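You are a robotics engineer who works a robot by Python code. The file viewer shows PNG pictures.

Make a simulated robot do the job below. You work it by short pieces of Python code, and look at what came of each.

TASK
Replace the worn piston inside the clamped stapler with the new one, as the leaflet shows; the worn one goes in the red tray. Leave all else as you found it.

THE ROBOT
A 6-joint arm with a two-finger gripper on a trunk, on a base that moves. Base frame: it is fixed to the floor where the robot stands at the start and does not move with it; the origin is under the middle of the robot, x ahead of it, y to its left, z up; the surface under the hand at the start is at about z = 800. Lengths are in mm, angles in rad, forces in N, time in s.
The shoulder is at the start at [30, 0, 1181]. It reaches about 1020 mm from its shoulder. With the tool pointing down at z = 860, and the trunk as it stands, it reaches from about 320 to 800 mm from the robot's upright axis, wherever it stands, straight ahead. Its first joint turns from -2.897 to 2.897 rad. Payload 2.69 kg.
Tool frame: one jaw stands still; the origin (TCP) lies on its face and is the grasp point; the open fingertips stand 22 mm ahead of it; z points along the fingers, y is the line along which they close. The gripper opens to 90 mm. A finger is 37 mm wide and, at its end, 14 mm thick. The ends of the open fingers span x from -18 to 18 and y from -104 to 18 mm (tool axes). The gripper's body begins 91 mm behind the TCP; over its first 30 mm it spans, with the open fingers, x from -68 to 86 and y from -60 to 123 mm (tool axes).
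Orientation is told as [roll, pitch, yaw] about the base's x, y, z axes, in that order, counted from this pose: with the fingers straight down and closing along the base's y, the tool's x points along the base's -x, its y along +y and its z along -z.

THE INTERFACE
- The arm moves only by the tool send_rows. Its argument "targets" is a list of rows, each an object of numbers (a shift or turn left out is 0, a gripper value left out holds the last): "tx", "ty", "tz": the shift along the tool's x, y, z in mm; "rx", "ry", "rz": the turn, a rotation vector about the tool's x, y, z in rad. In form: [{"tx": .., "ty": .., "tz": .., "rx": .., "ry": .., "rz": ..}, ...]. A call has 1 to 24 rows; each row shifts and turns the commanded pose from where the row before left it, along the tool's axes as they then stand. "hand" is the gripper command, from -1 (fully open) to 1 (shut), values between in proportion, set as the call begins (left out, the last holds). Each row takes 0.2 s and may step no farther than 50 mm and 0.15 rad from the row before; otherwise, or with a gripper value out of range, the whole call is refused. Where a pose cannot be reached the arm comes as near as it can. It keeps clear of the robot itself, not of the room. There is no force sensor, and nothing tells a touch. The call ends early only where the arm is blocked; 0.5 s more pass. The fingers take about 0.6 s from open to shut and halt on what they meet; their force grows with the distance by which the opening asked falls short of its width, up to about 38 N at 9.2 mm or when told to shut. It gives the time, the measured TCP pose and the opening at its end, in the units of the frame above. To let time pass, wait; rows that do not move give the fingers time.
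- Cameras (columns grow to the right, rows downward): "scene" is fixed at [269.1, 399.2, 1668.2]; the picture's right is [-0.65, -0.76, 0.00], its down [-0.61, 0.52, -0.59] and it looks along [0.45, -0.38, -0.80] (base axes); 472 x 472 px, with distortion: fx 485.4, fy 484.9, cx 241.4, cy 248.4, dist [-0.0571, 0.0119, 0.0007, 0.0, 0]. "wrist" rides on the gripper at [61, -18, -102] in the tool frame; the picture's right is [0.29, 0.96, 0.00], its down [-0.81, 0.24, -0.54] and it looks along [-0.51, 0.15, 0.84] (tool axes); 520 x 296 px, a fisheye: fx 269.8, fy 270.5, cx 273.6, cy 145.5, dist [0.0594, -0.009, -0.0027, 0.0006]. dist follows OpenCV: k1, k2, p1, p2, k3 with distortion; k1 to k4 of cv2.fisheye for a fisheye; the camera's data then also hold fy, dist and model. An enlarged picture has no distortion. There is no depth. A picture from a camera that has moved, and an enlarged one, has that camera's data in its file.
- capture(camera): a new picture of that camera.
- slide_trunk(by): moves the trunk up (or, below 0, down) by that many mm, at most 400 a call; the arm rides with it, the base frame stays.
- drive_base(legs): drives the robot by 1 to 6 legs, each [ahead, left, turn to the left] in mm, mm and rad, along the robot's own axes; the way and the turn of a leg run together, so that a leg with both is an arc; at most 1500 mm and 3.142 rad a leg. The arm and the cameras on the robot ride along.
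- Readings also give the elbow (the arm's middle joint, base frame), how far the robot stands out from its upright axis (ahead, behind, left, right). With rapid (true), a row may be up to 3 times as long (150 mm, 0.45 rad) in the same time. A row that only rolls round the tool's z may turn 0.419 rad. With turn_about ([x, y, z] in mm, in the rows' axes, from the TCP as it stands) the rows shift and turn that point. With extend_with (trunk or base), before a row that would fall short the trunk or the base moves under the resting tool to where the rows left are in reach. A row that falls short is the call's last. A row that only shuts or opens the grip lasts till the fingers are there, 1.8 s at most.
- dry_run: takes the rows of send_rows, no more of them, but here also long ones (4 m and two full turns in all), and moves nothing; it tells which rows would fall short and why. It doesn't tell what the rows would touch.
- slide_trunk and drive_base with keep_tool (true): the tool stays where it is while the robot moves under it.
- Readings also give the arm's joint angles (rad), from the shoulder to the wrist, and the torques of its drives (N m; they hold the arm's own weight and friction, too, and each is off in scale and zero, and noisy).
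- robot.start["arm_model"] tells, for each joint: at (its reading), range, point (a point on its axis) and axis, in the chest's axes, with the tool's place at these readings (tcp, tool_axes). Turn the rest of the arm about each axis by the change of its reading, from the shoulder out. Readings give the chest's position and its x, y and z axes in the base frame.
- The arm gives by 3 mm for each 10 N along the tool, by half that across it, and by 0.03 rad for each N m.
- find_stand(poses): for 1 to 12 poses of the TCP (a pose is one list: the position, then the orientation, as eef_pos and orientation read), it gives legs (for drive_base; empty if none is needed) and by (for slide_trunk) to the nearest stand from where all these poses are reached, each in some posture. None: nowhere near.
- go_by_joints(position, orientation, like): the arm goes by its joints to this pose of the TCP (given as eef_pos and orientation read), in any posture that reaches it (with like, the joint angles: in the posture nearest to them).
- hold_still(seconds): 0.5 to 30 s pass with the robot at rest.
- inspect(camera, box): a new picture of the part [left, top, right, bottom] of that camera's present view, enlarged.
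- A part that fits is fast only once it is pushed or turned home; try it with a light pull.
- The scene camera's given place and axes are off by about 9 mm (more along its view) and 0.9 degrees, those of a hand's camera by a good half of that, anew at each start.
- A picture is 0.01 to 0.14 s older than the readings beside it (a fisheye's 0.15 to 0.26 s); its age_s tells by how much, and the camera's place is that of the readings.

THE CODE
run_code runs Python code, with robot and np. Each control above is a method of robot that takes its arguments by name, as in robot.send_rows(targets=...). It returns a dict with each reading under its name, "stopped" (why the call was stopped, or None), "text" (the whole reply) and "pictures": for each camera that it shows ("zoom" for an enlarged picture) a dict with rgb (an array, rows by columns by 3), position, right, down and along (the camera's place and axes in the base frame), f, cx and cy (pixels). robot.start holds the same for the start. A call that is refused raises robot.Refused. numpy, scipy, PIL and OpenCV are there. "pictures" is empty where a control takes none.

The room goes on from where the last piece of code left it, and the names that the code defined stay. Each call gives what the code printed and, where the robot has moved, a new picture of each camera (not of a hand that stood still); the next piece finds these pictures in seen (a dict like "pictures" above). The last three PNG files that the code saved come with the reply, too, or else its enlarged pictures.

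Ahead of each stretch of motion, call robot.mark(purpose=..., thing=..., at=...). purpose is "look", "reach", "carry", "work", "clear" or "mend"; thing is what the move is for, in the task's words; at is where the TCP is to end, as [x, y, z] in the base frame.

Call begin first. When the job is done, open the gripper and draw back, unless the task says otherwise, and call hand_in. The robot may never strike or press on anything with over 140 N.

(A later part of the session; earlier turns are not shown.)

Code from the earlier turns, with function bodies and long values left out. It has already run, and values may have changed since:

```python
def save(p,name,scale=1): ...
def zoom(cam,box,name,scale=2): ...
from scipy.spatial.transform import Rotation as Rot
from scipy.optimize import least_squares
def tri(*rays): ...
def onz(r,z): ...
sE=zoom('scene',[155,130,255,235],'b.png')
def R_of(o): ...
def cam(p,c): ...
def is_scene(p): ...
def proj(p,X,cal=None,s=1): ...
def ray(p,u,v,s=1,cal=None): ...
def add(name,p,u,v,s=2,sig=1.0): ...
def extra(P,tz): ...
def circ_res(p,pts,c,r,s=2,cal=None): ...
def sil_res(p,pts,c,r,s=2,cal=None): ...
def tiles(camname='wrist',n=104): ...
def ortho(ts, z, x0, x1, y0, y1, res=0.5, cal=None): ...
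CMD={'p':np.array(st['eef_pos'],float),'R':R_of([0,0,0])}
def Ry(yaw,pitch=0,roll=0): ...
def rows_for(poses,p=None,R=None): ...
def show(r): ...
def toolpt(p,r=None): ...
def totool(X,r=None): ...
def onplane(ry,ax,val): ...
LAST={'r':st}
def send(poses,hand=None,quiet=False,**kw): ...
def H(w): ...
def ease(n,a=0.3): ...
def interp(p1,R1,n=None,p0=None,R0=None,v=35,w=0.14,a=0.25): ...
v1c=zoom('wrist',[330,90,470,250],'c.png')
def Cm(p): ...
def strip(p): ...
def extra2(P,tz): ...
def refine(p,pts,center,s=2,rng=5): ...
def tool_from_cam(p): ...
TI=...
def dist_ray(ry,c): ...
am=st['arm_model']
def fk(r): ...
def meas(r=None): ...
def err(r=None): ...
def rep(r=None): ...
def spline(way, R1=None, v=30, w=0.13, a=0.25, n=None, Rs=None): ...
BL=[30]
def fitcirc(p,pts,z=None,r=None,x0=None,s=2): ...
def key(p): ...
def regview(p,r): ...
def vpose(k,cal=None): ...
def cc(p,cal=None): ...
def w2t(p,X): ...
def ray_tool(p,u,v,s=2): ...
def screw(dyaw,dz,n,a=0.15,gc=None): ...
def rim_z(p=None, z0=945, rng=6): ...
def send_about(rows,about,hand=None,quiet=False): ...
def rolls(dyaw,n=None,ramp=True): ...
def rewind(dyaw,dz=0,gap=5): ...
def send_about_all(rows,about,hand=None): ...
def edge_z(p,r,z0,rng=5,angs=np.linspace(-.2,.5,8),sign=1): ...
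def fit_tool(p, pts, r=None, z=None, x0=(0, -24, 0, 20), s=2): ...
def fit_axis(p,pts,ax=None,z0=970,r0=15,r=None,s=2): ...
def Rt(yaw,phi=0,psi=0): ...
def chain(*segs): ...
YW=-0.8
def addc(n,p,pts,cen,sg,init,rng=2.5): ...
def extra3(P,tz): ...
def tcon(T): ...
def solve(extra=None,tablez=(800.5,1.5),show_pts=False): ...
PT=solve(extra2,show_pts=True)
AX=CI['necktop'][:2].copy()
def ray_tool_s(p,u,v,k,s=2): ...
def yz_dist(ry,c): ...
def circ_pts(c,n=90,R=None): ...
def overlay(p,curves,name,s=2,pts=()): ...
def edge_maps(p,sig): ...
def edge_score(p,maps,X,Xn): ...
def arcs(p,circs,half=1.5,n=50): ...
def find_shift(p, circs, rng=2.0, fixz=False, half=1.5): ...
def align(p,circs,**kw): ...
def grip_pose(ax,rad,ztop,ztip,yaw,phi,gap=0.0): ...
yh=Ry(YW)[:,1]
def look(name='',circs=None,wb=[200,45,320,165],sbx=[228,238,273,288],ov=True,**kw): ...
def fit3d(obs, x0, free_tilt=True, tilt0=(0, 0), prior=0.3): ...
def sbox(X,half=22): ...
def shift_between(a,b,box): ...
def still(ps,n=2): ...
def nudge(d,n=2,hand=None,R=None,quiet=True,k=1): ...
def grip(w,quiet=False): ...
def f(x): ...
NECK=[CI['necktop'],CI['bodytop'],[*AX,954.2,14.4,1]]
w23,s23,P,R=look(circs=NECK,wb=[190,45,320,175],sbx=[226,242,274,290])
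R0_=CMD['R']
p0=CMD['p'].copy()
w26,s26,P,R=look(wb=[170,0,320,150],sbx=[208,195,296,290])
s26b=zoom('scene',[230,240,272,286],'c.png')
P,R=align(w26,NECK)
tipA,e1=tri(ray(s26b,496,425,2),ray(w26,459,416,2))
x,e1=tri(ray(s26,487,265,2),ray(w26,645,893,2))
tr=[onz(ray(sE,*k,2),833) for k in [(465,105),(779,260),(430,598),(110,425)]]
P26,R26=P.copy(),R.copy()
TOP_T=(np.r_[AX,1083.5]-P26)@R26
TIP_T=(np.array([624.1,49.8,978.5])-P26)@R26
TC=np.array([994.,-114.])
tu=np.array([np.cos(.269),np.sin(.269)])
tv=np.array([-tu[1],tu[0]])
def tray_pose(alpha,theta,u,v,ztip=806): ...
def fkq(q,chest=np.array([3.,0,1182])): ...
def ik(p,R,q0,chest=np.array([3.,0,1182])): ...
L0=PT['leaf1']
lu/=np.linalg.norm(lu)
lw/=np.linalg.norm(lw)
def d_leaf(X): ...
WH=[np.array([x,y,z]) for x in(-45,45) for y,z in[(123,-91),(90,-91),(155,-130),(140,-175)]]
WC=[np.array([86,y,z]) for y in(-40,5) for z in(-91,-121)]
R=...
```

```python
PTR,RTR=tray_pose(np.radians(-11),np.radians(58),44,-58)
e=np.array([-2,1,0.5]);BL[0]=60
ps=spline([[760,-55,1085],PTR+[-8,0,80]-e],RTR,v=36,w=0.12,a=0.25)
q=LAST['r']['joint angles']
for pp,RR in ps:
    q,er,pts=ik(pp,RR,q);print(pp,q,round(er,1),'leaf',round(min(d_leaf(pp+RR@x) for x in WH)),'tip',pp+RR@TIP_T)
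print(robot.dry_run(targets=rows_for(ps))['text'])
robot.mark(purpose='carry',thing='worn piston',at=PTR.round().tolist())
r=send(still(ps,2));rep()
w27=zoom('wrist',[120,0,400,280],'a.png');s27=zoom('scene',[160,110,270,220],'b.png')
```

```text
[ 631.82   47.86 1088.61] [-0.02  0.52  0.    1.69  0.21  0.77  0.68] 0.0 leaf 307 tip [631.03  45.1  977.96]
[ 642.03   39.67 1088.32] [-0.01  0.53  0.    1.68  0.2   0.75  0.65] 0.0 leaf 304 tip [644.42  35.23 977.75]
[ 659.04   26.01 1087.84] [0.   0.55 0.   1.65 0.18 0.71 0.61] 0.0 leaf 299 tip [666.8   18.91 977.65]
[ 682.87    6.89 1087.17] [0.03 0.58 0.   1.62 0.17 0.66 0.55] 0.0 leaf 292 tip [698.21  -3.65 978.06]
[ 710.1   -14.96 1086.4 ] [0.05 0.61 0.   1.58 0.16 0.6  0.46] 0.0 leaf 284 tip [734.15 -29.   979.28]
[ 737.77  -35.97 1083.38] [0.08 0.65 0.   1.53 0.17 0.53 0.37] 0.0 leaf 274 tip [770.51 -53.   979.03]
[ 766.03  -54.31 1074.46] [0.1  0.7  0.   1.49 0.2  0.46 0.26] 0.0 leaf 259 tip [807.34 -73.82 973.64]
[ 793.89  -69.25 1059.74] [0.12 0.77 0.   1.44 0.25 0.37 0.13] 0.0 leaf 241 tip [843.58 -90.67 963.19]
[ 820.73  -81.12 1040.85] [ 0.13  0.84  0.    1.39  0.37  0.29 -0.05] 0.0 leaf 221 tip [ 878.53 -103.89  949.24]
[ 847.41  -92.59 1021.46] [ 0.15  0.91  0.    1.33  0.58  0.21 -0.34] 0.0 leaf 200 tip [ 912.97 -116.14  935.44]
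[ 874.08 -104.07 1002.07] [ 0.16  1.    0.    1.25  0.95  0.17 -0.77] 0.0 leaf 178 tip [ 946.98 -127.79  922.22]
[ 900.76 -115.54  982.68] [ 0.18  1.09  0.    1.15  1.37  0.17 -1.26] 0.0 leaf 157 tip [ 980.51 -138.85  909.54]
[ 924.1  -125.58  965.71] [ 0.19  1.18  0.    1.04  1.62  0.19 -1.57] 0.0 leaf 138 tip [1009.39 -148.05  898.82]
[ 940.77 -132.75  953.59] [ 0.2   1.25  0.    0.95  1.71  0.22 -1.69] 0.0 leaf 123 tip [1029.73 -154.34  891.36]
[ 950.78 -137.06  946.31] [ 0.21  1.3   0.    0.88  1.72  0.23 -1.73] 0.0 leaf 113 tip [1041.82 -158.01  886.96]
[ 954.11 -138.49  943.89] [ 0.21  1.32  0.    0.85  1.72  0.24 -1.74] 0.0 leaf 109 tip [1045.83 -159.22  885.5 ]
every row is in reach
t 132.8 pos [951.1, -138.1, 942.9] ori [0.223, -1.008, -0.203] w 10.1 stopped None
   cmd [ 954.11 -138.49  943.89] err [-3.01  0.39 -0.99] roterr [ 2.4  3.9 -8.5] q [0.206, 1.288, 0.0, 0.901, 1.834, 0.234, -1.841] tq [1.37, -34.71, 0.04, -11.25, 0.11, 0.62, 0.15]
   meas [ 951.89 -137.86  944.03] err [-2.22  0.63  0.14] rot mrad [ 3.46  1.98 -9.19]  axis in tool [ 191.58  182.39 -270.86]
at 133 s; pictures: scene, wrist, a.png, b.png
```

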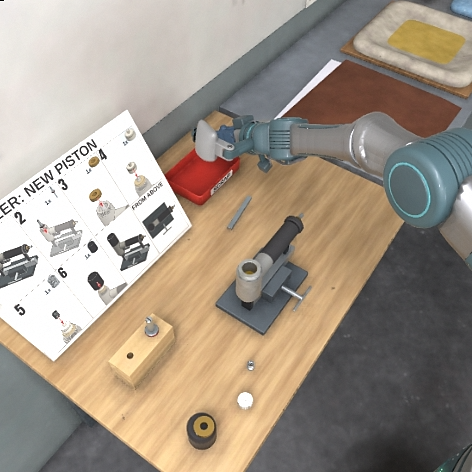

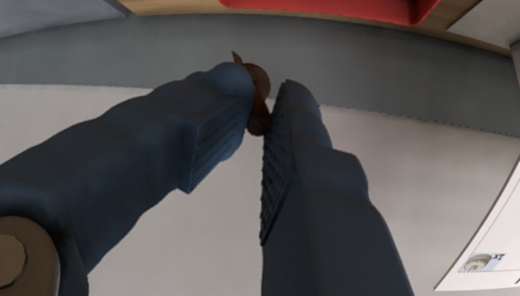

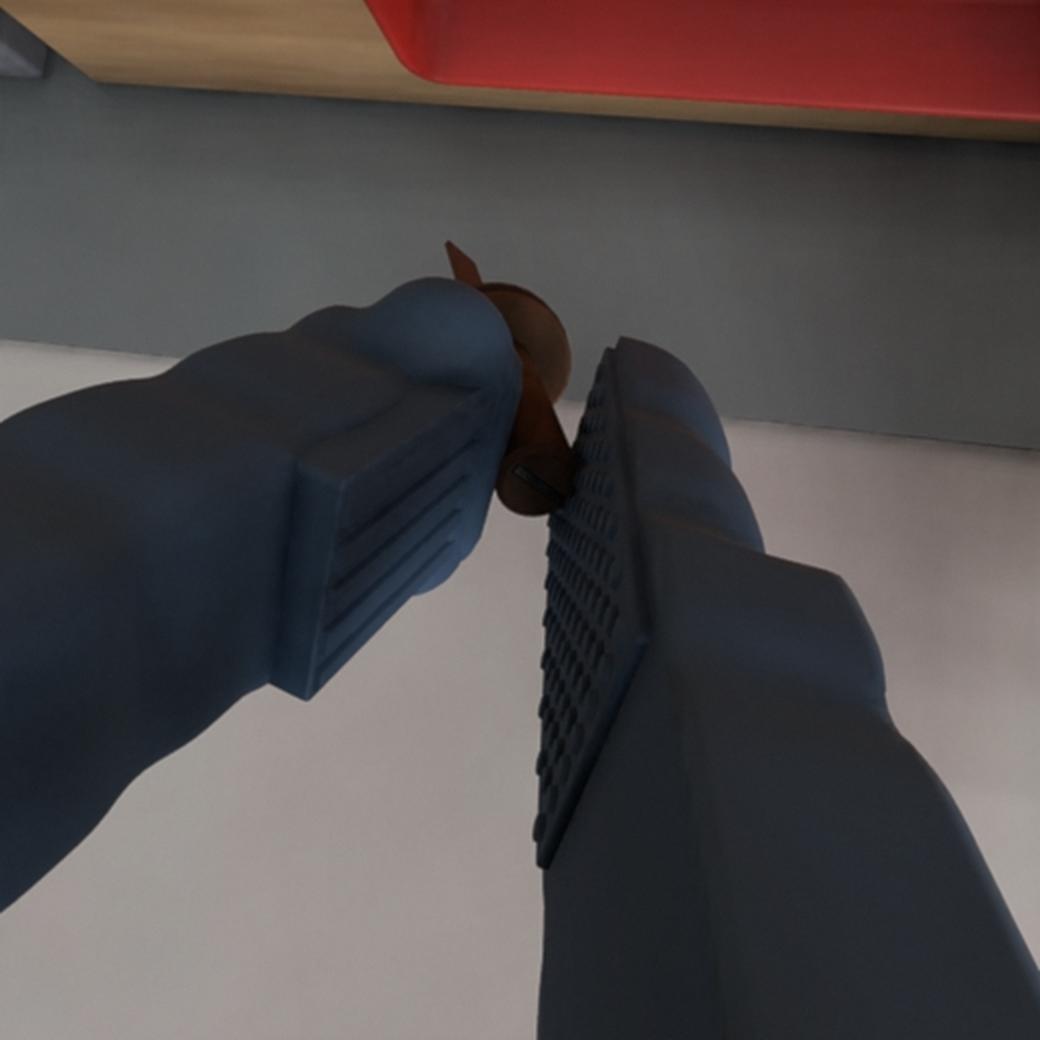

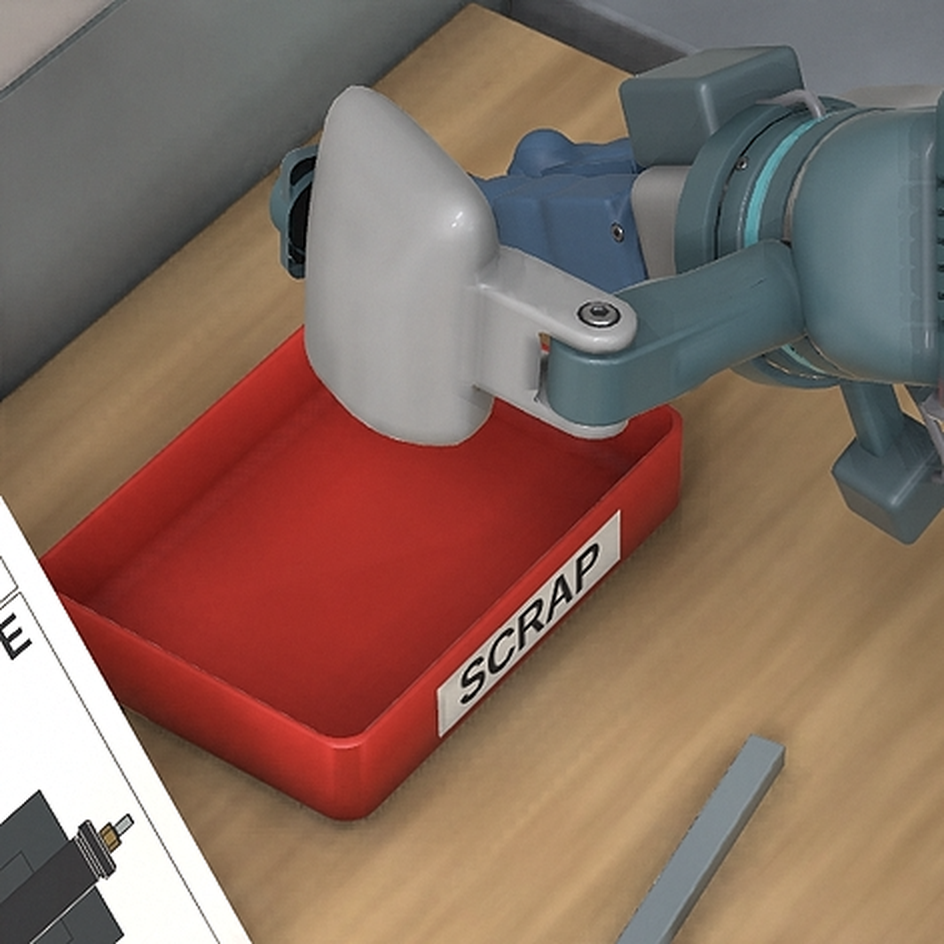

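```python
P,R=meas();cc(w27)
def uvz(X): return np.r_[(X[:2]-TC)@tu,(X[:2]-TC)@tv,X[2]]
for z in (828,833): print([uvz(onz(ray(w27,*uv,2),z)) for uv in [(430,80),(1040,122),(366,2)]])
print('tip pred',proj(w27,P+R@TIP_T,s=2),'corner pred',proj(w27,P+R@((tipA-P26)@R26),s=2),uvz(P+R@TIP_T),uvz(P+R@TOP_T))
print('tip now',onplane(ray_tool(w27,448,240),2,107),(tipA-P26)@R26)
print('rim from scene',[uvz(onz(ray(s27,*uv,2),830)) for uv in [(335,745),(675,410),(45,560),(290,335)]])
```

```text
[array([ 66.98, -80.85, 828.  ]), array([ 67.42,  80.25, 828.  ]), array([ 34.02, -86.56, 828.  ])]
[array([ 57.52, -77.29, 833.  ]), array([ 57.94,  77.02, 833.  ]), array([ 25.95, -82.76, 833.  ])]
tip pred [458.29 255.38] corner pred [444.36 244.68] [ 35.51 -56.71 885.39] [-44.53 -16.45 940.15]
tip now [  2.12 -29.86 107.  ] [  1.31 -30.55 106.74]
rim from scene [array([-52.91,  82.18, 830.  ]), array([-50.71, -86.79, 830.  ]), array([ 60.08,  73.66, 830.  ]), array([ 63.25, -44.75, 830.  ])]
at 133 s; pictures: none, as the robot has not moved
```

```python
d=np.r_[13*tu,-80.0];BL[0]=20
ps=spline([CMD['p']+np.r_[13*tu,-40],CMD['p']+d],v=22,a=0.3)
print(robot.dry_run(targets=rows_for(ps))['text'])
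r=send(still(ps,1));rep();P,R=meas();print(uvz(P+R@TIP_T),uvz(P+R@TOP_T))
w28=zoom('wrist',[120,0,400,280],'a.png');s28=zoom('scene',[160,120,280,240],'b.png')
```

```text
every row is in reach
t 135.4 pos [963.6, -134.5, 864.4] ori [0.222, -1.01, -0.204] w 10.1 stopped None
   cmd [ 966.65 -135.03  863.89] err [-3.05  0.53  0.51] roterr [  1.5   2.  -10.3] q [0.197, 1.503, 0.0, 0.663, 1.745, 0.222, -1.747] tq [0.74, -34.84, 0.12, -11.08, 0.58, 0.5, -0.14]
   meas [ 963.36 -134.38  866.06] err [-3.29  0.65  2.17] rot mrad [  1.4    0.83 -10.75]  axis in tool [ 196.61  178.34 -281.49]
[ 47.45 -56.66 807.57] [-32.55 -16.15 862.2 ]
at 135 s; pictures: scene, wrist, a.png, b.png
```

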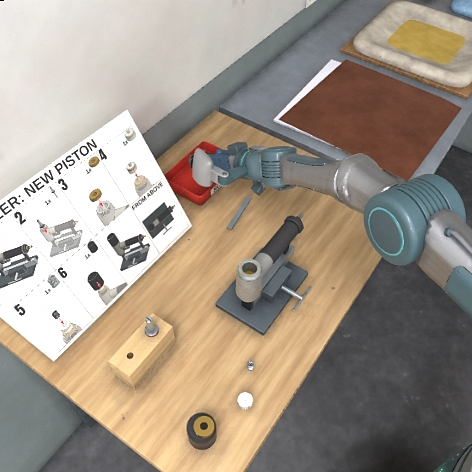

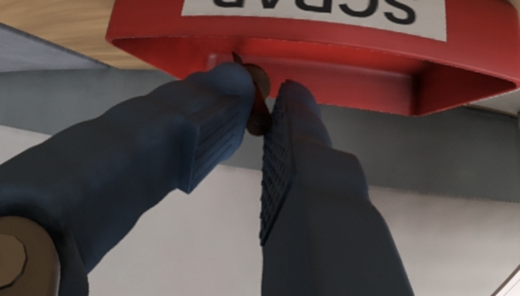

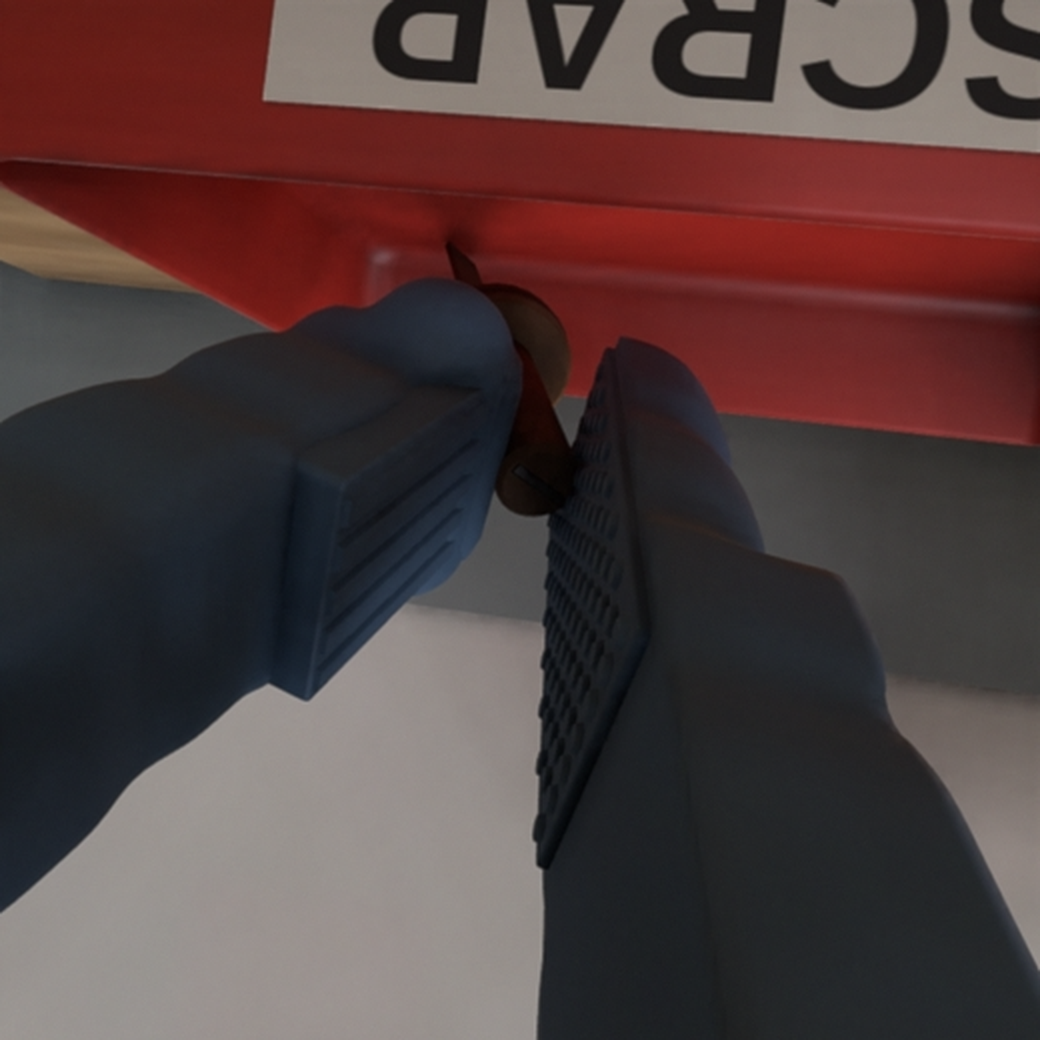

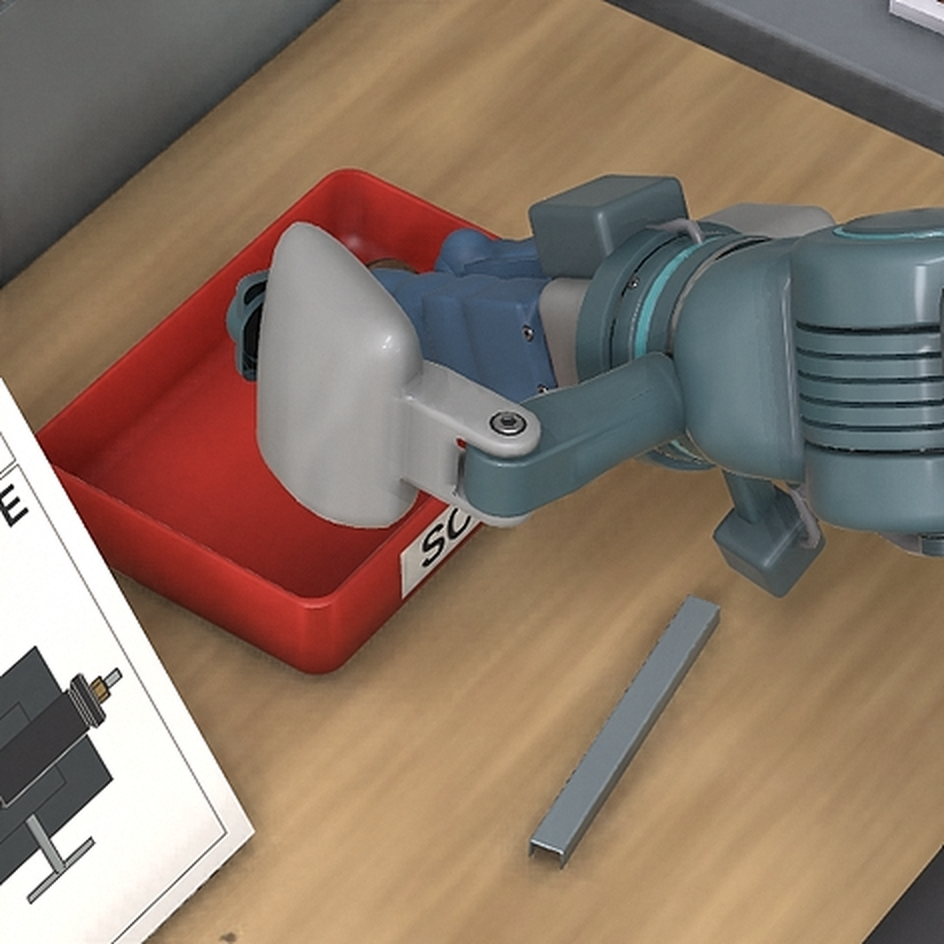

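```python
r=nudge([0,0,-3],1,k=0)
robot.mark(purpose='clear',thing='worn piston',at=[930,-128,940])
r=send([(CMD['p'].copy(),CMD['R'].copy())]*4,hand=H(26))
w29=zoom('wrist',[120,0,400,280],'a.png');s29=zoom('scene',[160,120,280,240],'b.png')
```

```text
t 137.3 pos [962.9, -133.9, 860.9] ori [0.224, -1.012, -0.204] w 26.0 stopped None
   cmd [ 966.65 -135.03  860.89] err [-3.75  1.13  0.01] roterr [ 2.1 -0.1 -8.6] q [0.197, 1.511, 0.0, 0.653, 1.742, 0.222, -1.744] tq [1.37, -35.13, -0.01, -11.61, 0.23, 0.54, 0.11]
at 137 s; pictures: scene, wrist, a.png, b.png
```

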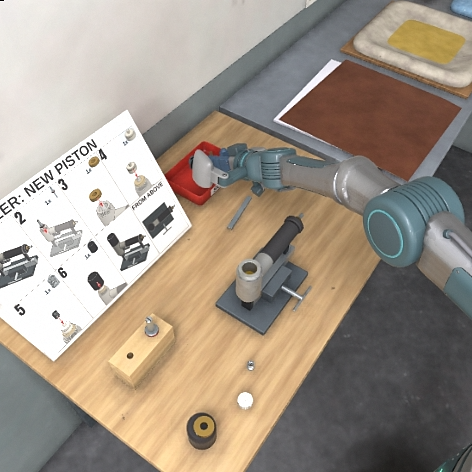

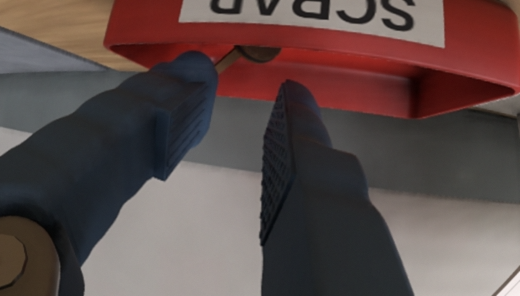

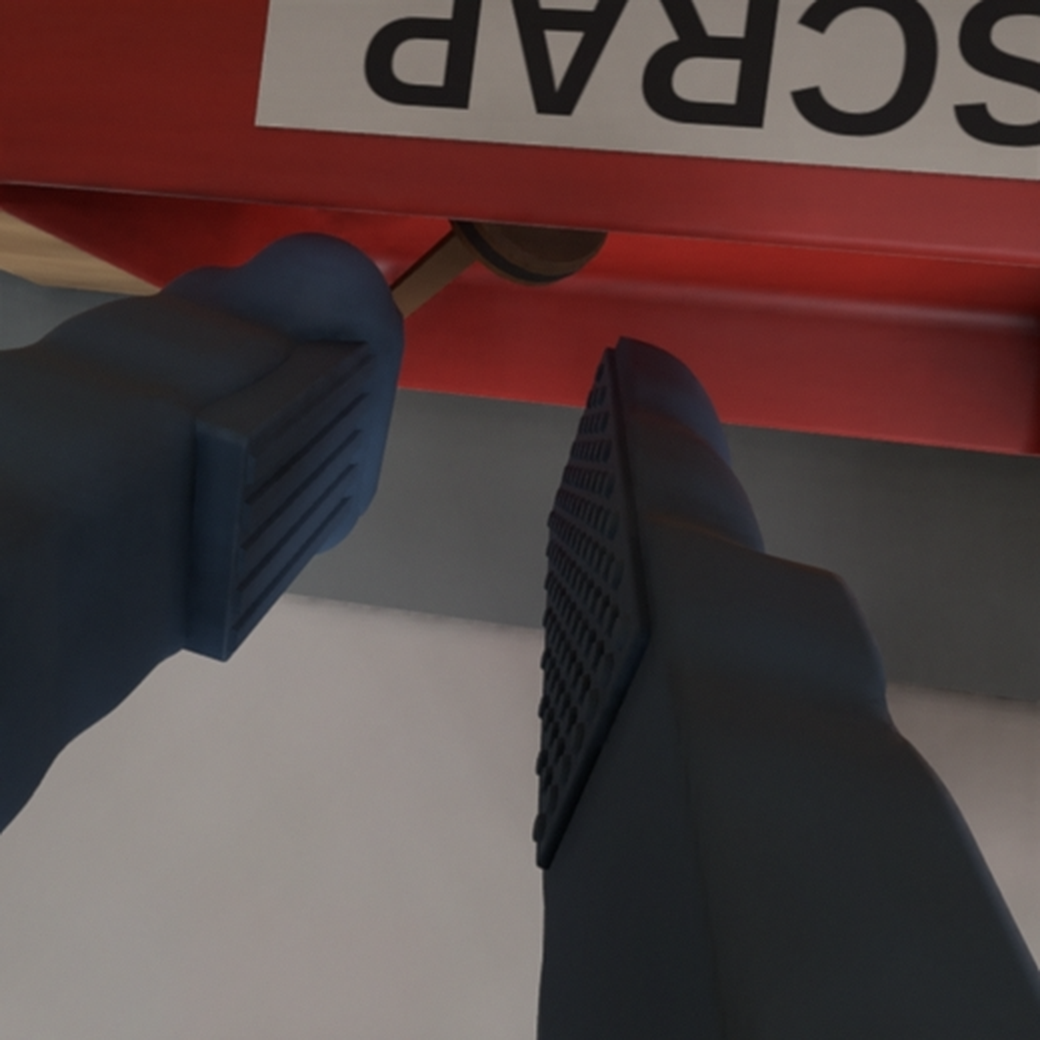

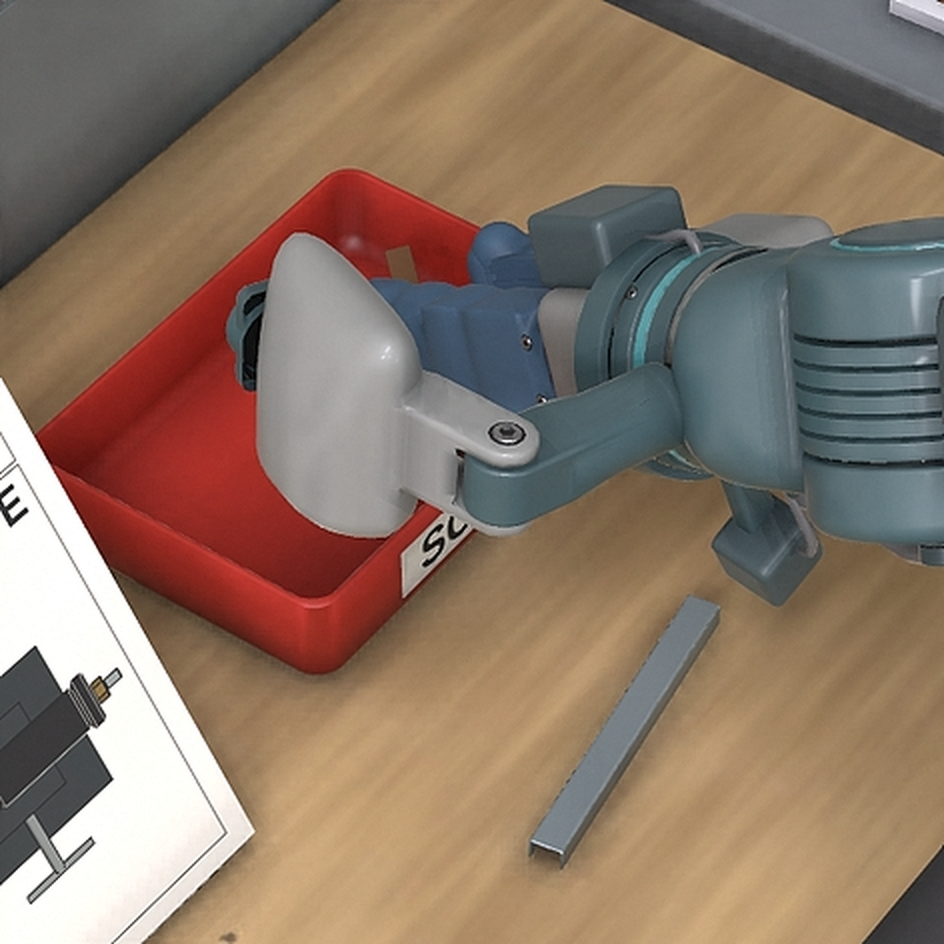

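```python
NP=np.array([673.15,242.0]);FY=0.6;e=np.array([-2.3,2.2,0.6])
PG,RG=grip_pose(NP,6,910.3,896.7,YW,0.25,gap=0.0);print(PG)
p0=CMD['p'].copy();BL[0]=60
ps=spline([p0+[-25,5,75],[740,20,1050],PG+yh*3+[0,-10,95]-e,PG+yh*2.5+[0,0,4]-e],RG,v=42,w=0.13,a=0.2,Rs=(0.1,0.7))
q=LAST['r']['joint angles']
for pp,RR in ps:
    q,er,pts=ik(pp,RR,q);print(pp,q,round(er,1),'leaf',round(min(d_leaf(pp+RR@x) for x in WH)))
print(len(ps),robot.dry_run(targets=rows_for(ps))['text'])
```

```text
[675.5  244.28 918.55]
[ 965.05 -134.71  865.68] [ 0.2   1.54  0.    0.6   1.59  0.23 -1.6 ] 0.0 leaf 60
[ 960.26 -133.76  880.06] [ 0.2   1.48  0.    0.7   1.73  0.23 -1.74] 0.0 leaf 71
[ 952.13 -132.02  903.96] [ 0.2   1.39  0.    0.82  1.88  0.24 -1.89] 0.0 leaf 88
[ 935.1  -123.82  933.6 ] [ 0.19  1.27  0.    0.98  1.92  0.22 -1.9 ] 0.0 leaf 115
[ 907.33 -104.5   955.31] [ 0.16  1.14  0.    1.13  1.69  0.16 -1.58] 0.0 leaf 137
[877.75 -82.49 972.05] [ 0.13  1.04  0.    1.24  1.17  0.13 -0.98] 0.0 leaf 156
[848.17 -60.48 988.79] [ 0.1   0.96  0.    1.33  0.59  0.17 -0.3 ] 0.0 leaf 175
[ 818.59  -38.48 1005.52] [0.07 0.88 0.   1.4  0.31 0.25 0.08] 0.0 leaf 193
[ 789.01  -16.47 1022.26] [0.04 0.81 0.   1.45 0.2  0.35 0.29] 0.0 leaf 210
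[ 760.72    8.46 1036.65] [0.01 0.75 0.   1.49 0.16 0.46 0.43] 0.0 leaf 224
[ 738.09   41.21 1042.79] [-0.03  0.73  0.    1.49  0.16  0.56  0.56] 0.0 leaf 227
[ 723.54   78.72 1039.84] [-0.08  0.74  0.    1.46  0.17  0.66  0.67] 0.0 leaf 217
[ 712.76  117.17 1033.19] [-0.12  0.77  0.    1.42  0.21  0.75  0.77] 0.0 leaf 202
[ 701.97  155.63 1026.53] [-0.18  0.77  0.    1.43  0.21  0.75  0.84] 0.0 leaf 197
[ 691.2   194.06 1019.72] [-0.24  0.78  0.    1.44  0.19  0.72  0.91] 0.0 leaf 195
[ 682.26  227.25 1000.07] [-0.3   0.8   0.    1.45  0.18  0.68  0.97] 0.0 leaf 185
[679.77 239.02 967.24] [-0.32  0.85  0.    1.45  0.19  0.62  0.97] 0.0 leaf 168
[679.67 241.69 942.08] [-0.32  0.89  0.    1.45  0.2   0.59  0.97] 0.0 leaf 155
[679.61 243.29 926.98] [-0.32  0.92  0.    1.44  0.2   0.56  0.96] 0.0 leaf 147
[679.59 243.82 921.95] [-0.32  0.93  0.    1.44  0.21  0.56  0.96] 0.0 leaf 144
20 every row is in reach
at 137 s; pictures: scene, wrist
```

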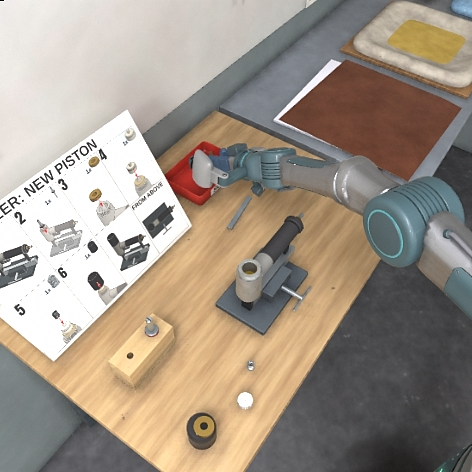

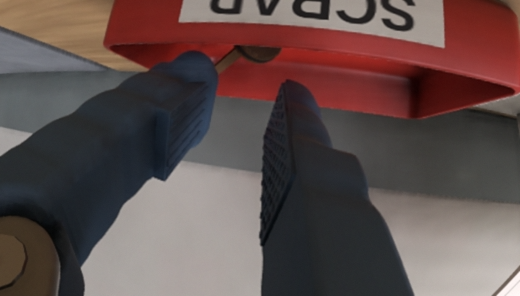

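```python
robot.mark(purpose='reach',thing='new piston',at=PG.round().tolist())
r=send(still(ps,2));rep()
w30=zoom('wrist',[190,40,320,170],'a.png');s30=zoom('scene',sbox(np.r_[NP,895],24),'b.png');cc(w30)
zoom('scene',[160,130,250,220],'c.png');
overlay(w30,[circ_pts([*NP,911.3,5.05]),circ_pts([*NP,872,13])],'a.png')
```

```text
t 142.9 pos [678.4, 246.5, 924.2] ori [0.25, 0.0, -0.804] w 26.0 stopped None
   cmd [679.59 243.82 921.95] err [-1.19  2.68  2.25] roterr [ 0. -0. -4.] q [-0.328, 0.915, 0.0, 1.45, 0.199, 0.555, 0.972] tq [1.23, -28.76, 0.16, -9.45, 0.14, -0.24, 0.04]
   meas [678.5  246.93 925.25] err [-1.1   3.11  3.3 ] rot mrad [-0.23 -0.74 -4.02]  axis in tool [-103.31 -170.49  -43.53]
at 143 s; pictures: scene, wrist, b.png, c.png, a.png
```

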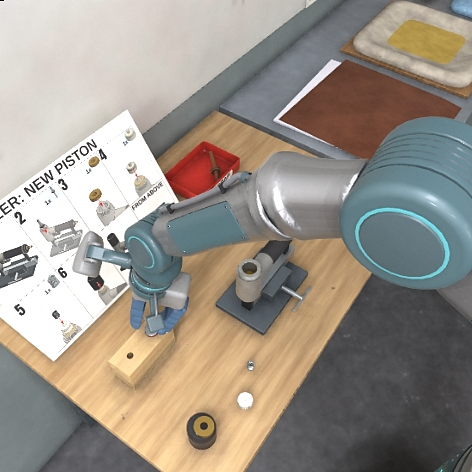

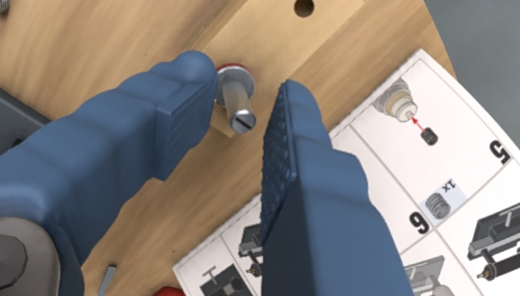

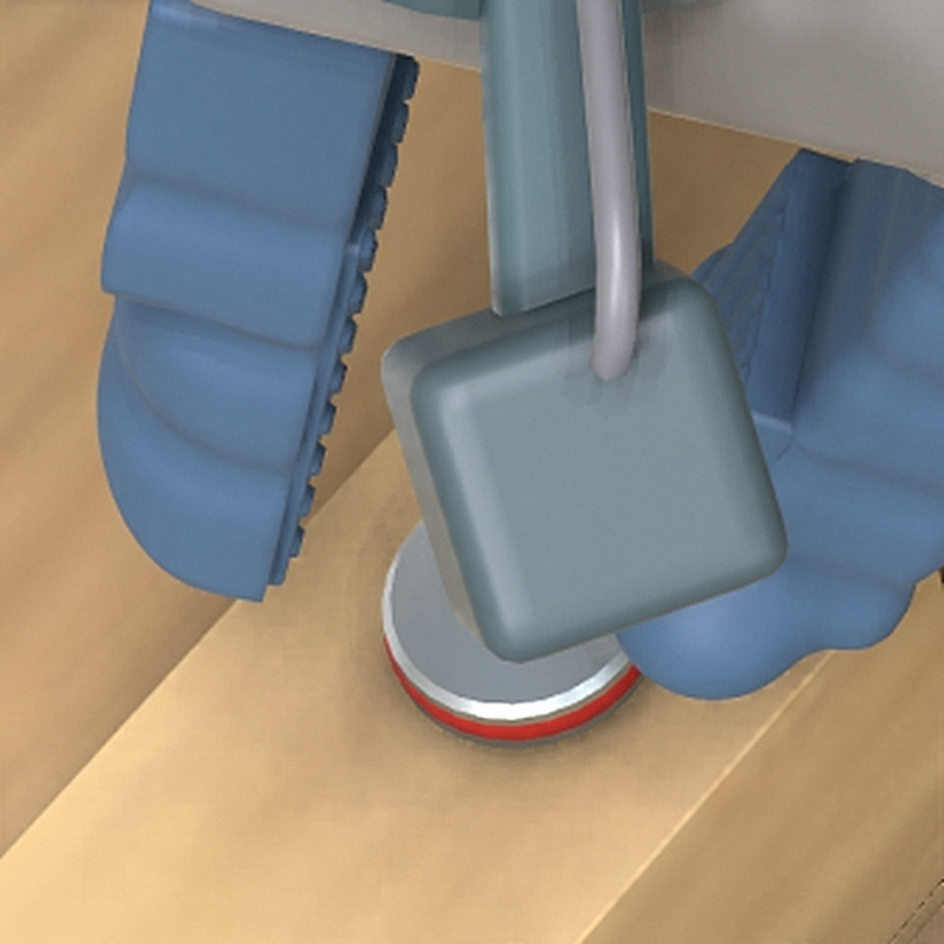

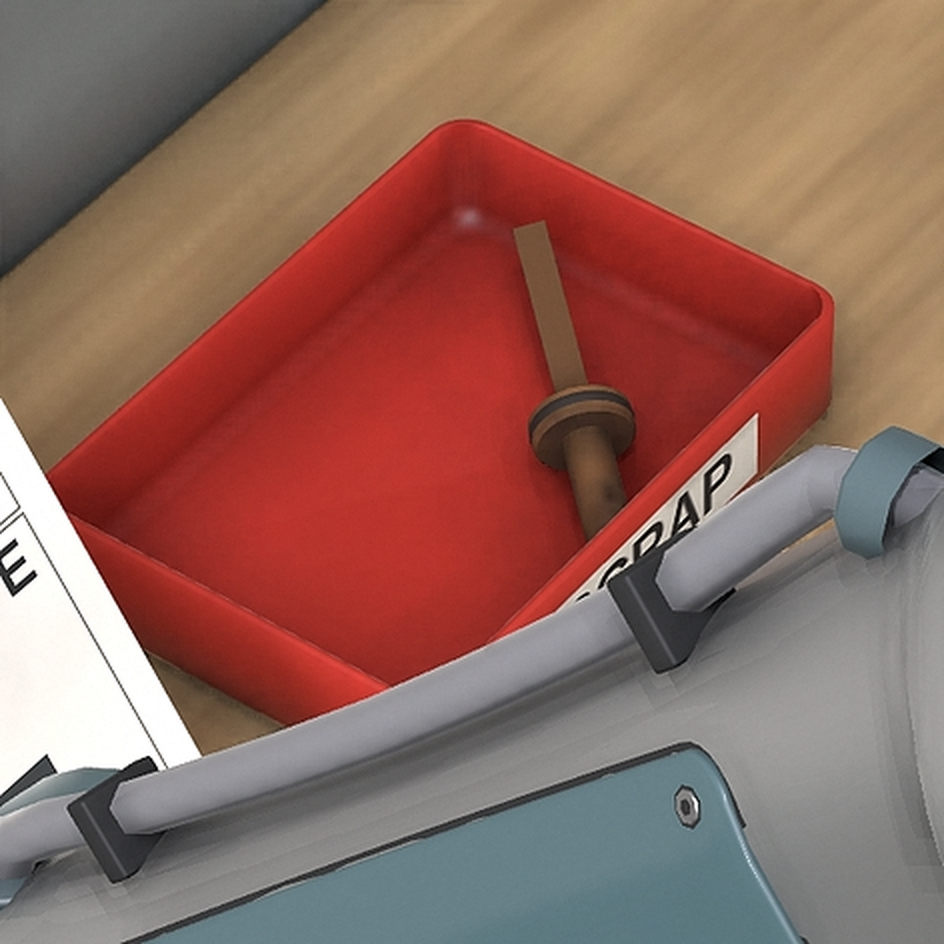

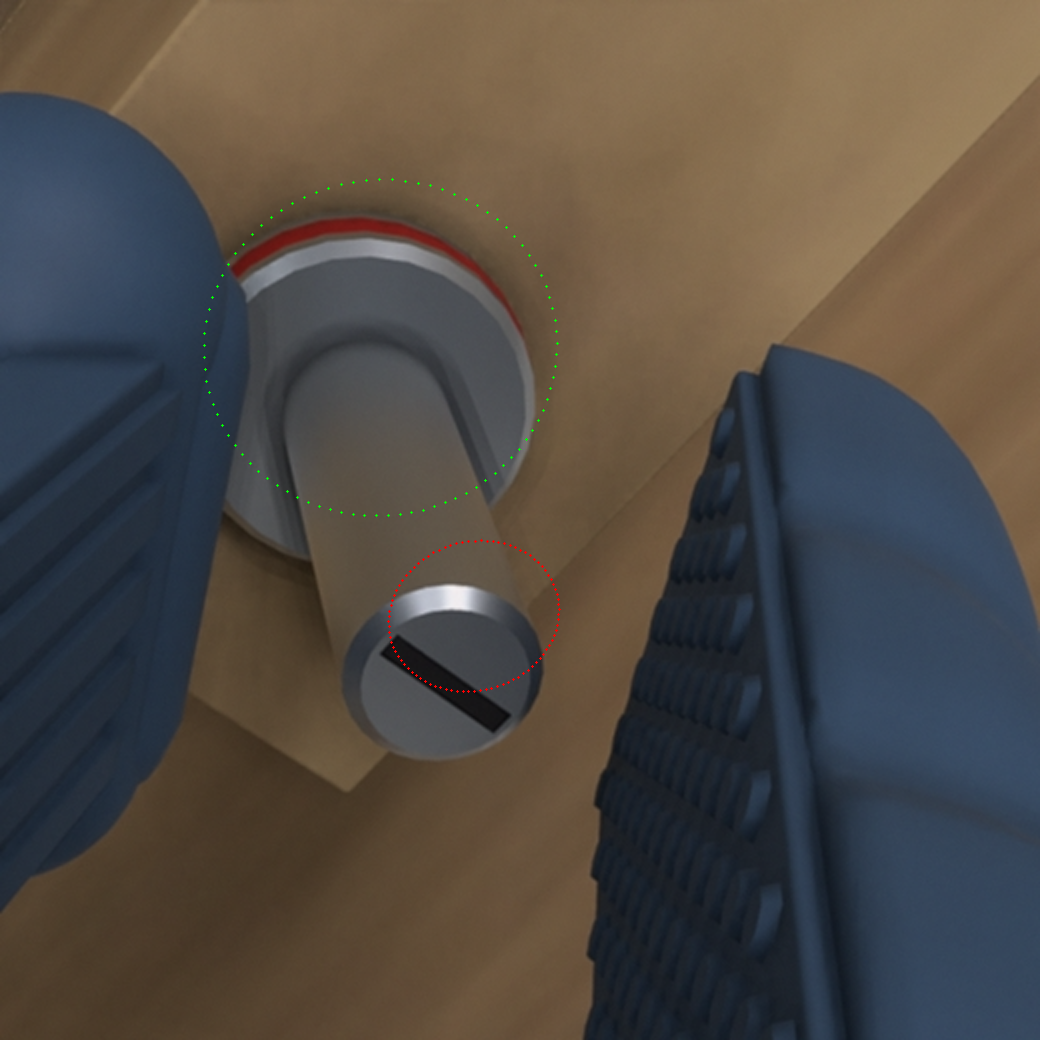

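```python
ptsT=refine(w30,[(362,690),(385,635),(455,610),(515,635),(530,690),(440,757)],np.array([446,683]),rng=2)[:5]
ptsT2=refine(w30,[(343,675),(375,610),(450,585),(520,610),(543,670),(510,732),(440,760),(370,735)],np.array([443,673]),rng=2)
ptsH=refine(w30,[(270,282),(365,256),(460,290),(515,360),(520,430)],np.array([360,410]),rng=2)
ptsH2=refine(w30,[(265,266),(365,238),(470,277),(527,355),(530,440),(250,535),(295,559)],np.array([360,400]),rng=2)
def f(x):
    c=x[:3];return np.r_[circ_res(w30,ptsT,c,5.05)*2,circ_res(w30,ptsT2,c-[0,0,1],6.0)*2,circ_res(w30,ptsH,c-[0,0,x[3]],12.0),circ_res(w30,ptsH2,c-[0,0,x[3]+1],13.0),(x[3]-38.1)*0.3]
s=least_squares(f,[*NP,911,38],loss='soft_l1',f_scale=.1);print(s.x,s.fun)
P,R=vpose(key(w30));print(P,proj(s30,P+R@TI['tipN'],s=2),proj(s30,P+R@TI['padN'],s=2),'actual (262,601),(283,586)')
print('blk2',onz(ray(w30,348,793,2),865.4),PT['blk2'])
a=onz(ray(w30,388,644,2),s.x[2]);b=onz(ray(w30,502,724,2),s.x[2]);print('mark',np.degrees(np.arctan2(*(b-a)[1::-1])))
a=onz(ray(w23,451,592,2),970.3);b=onz(ray(w23,565,676,2),970.3);print('old mark',np.degrees(np.arctan2(*(b-a)[1::-1])))
NPW=s.x[:3]
```

```text
[675.11 238.5  912.73  38.09] [-0.04  0.02 -0.09 -0.05 -0.08  0.07  0.06  0.15  0.04  0.02  0.07  0.04  0.   -0.05  0.02 -0.    0.06  0.06 -0.11 -0.03  0.05 -0.06 -0.02 -0.07
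 -0.06 -0.  ]
[678.47 246.81 924.95] [268.11 582.46] [285.43 566.59] actual (262,601),(283,586)
blk2 [708.11 216.23 865.4 ] [704.74 219.81 865.43]
mark 15.626384100193356
old mark 15.708478829297581
at 143 s; pictures: none, as the robot has not moved
```

```python
NP2=NPW[:2]+(NPW[2]-912.4)*np.array([0.35,-0.3]);zt=912.4
PG,RG=grip_pose(NP2,6,zt-1,zt-1-13.6,YW,0.25,gap=-0.2);print(PG,PG-P)
r=nudge(PG-P,3,k=2);rep()
def fit_piston(w,x0):
    cs=[[*x0,5.05,1],[x0[0],x0[1],x0[2]-1,6.0,1],[x0[0],x0[1],x0[2]-38.1,12.0],[x0[0],x0[1],x0[2]-39.1,13.0]]
    return x0+find_shift(w,cs,rng=2)
w31=zoom('wrist',[190,40,320,170],'a.png');s31=zoom('scene',sbox(np.r_[NP,895],24),'b.png');cc(w31)
c=fit_piston(w31,np.r_[NP2,zt]);P,R=vpose(key(w31));print(c,'top in tool',(c-P)@R,'old piston was',TOP_T)
PGn,_=grip_pose(c[:2],6,c[2]-1,c[2]-14.6,YW,0.25);print('to go',(PGn-P)@Ry(YW))
overlay(w31,[circ_pts([*c,5.05]),circ_pts([c[0],c[1],c[2]-38.1,12])],'a.png')
```

```text
[677.43 240.55 919.65] [-1.04 -6.26 -5.3 ]
   meas [678.33 239.19 917.56] err [-0.23  1.62  0.92] rot mrad [-1.86  0.91 -3.68]  axis in tool [ -97.78 -165.3   -41.79]
[673.45 239.24 911.67] top in tool [ 3.16 -4.89  4.79] old piston was [ 1.02 -4.21  4.85]
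to go [ 3.17 -0.28 -1.4 ]
at 144 s; pictures: scene, wrist, b.png, a.png
```

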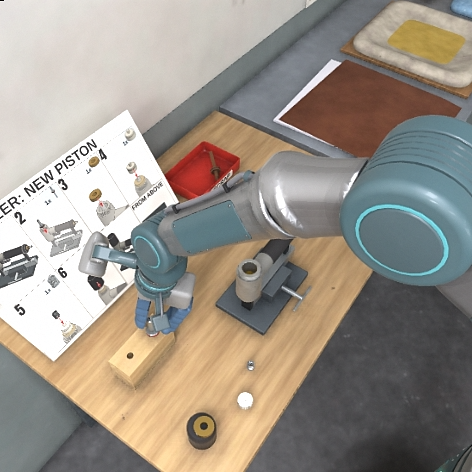

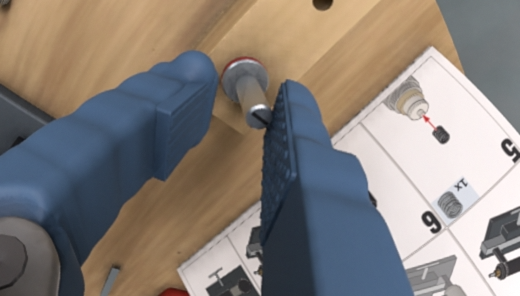

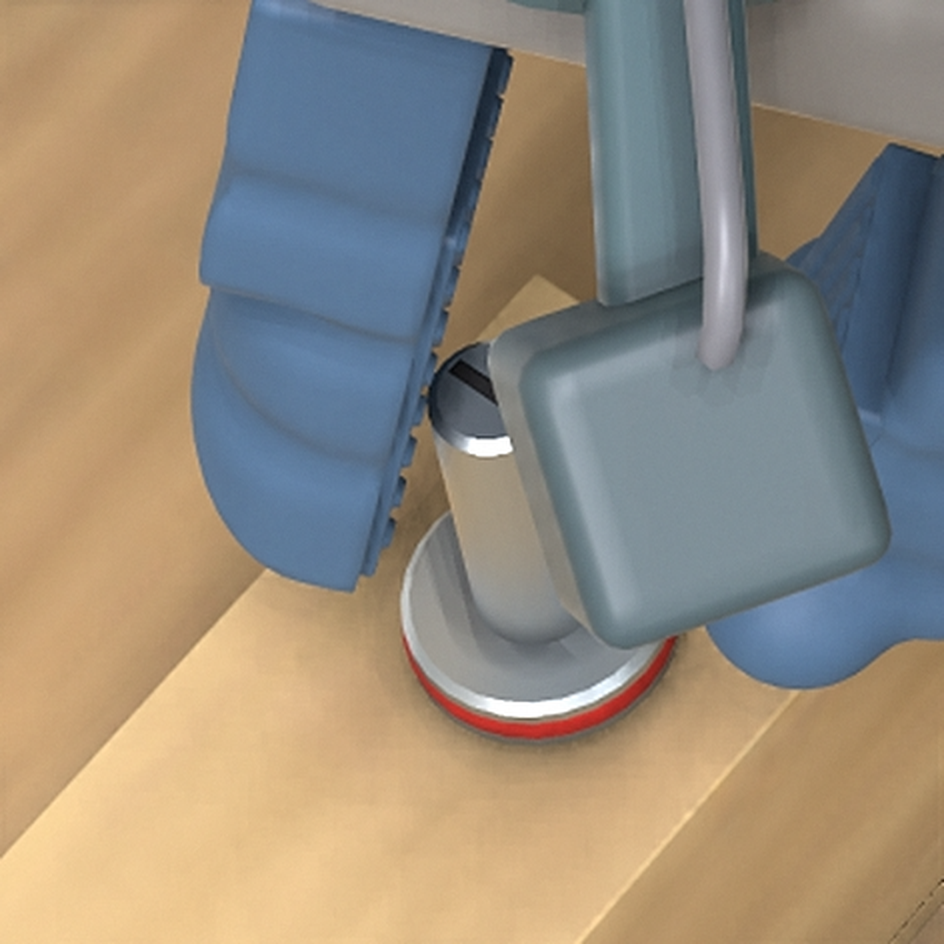

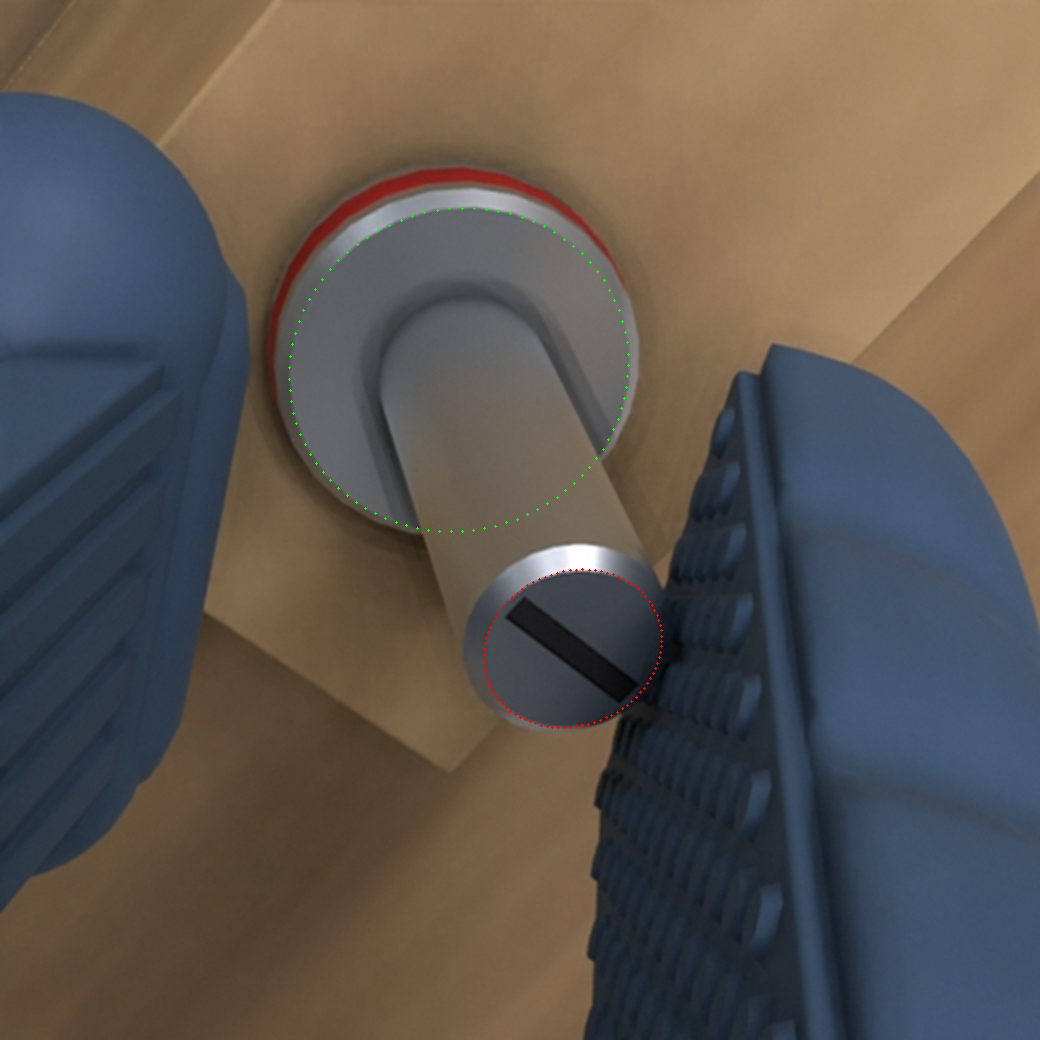

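```python
xh=Ry(YW)[:,0]
r=nudge(xh*2.4+[0,0,1.6]+yh*0.1,2,k=2)
w32=zoom('wrist',[190,40,320,170],'a.png');cc(w32)
c=fit_piston(w32,c);P,R=vpose(key(w32));print(c,'top in tool',(c-P)@R)
PGn,_=grip_pose(c[:2],6,c[2]-1,c[2]-14.6,YW,0.25);tg=(PGn-P)@Ry(YW);print('to go',tg)
overlay(w32,[circ_pts([*c,5.05]),circ_pts([c[0],c[1],c[2]-38.1,12])],'c.png')
if abs(tg[2])<0.9 and abs(tg[1])<1.2:
    r=grip(0)
    w33=zoom('wrist',[190,40,320,170],'a.png');s33=zoom('scene',sbox(np.r_[NP,895],24),'b.png');cc(w33)
```

```text
[672.61 239.29 912.2 ] top in tool [ 0.6  -5.36  6.28]
to go [ 0.62 -0.38  0.15]
t 145.9 pos [675.7, 240.9, 919.7] ori [0.25, -0.003, -0.803] w 9.6 stopped None
   cmd [676.96 239.35 918.25] err [-1.26  1.55  1.45] roterr [-2.2 -2.1 -3. ] q [-0.321, 0.913, 0.0, 1.471, 0.208, 0.538, 0.956] tq [1.71, -29.31, -0.01, -8.74, 0.08, -0.07, 0.03]
at 146 s; pictures: scene, wrist, c.png, a.png, b.png
```

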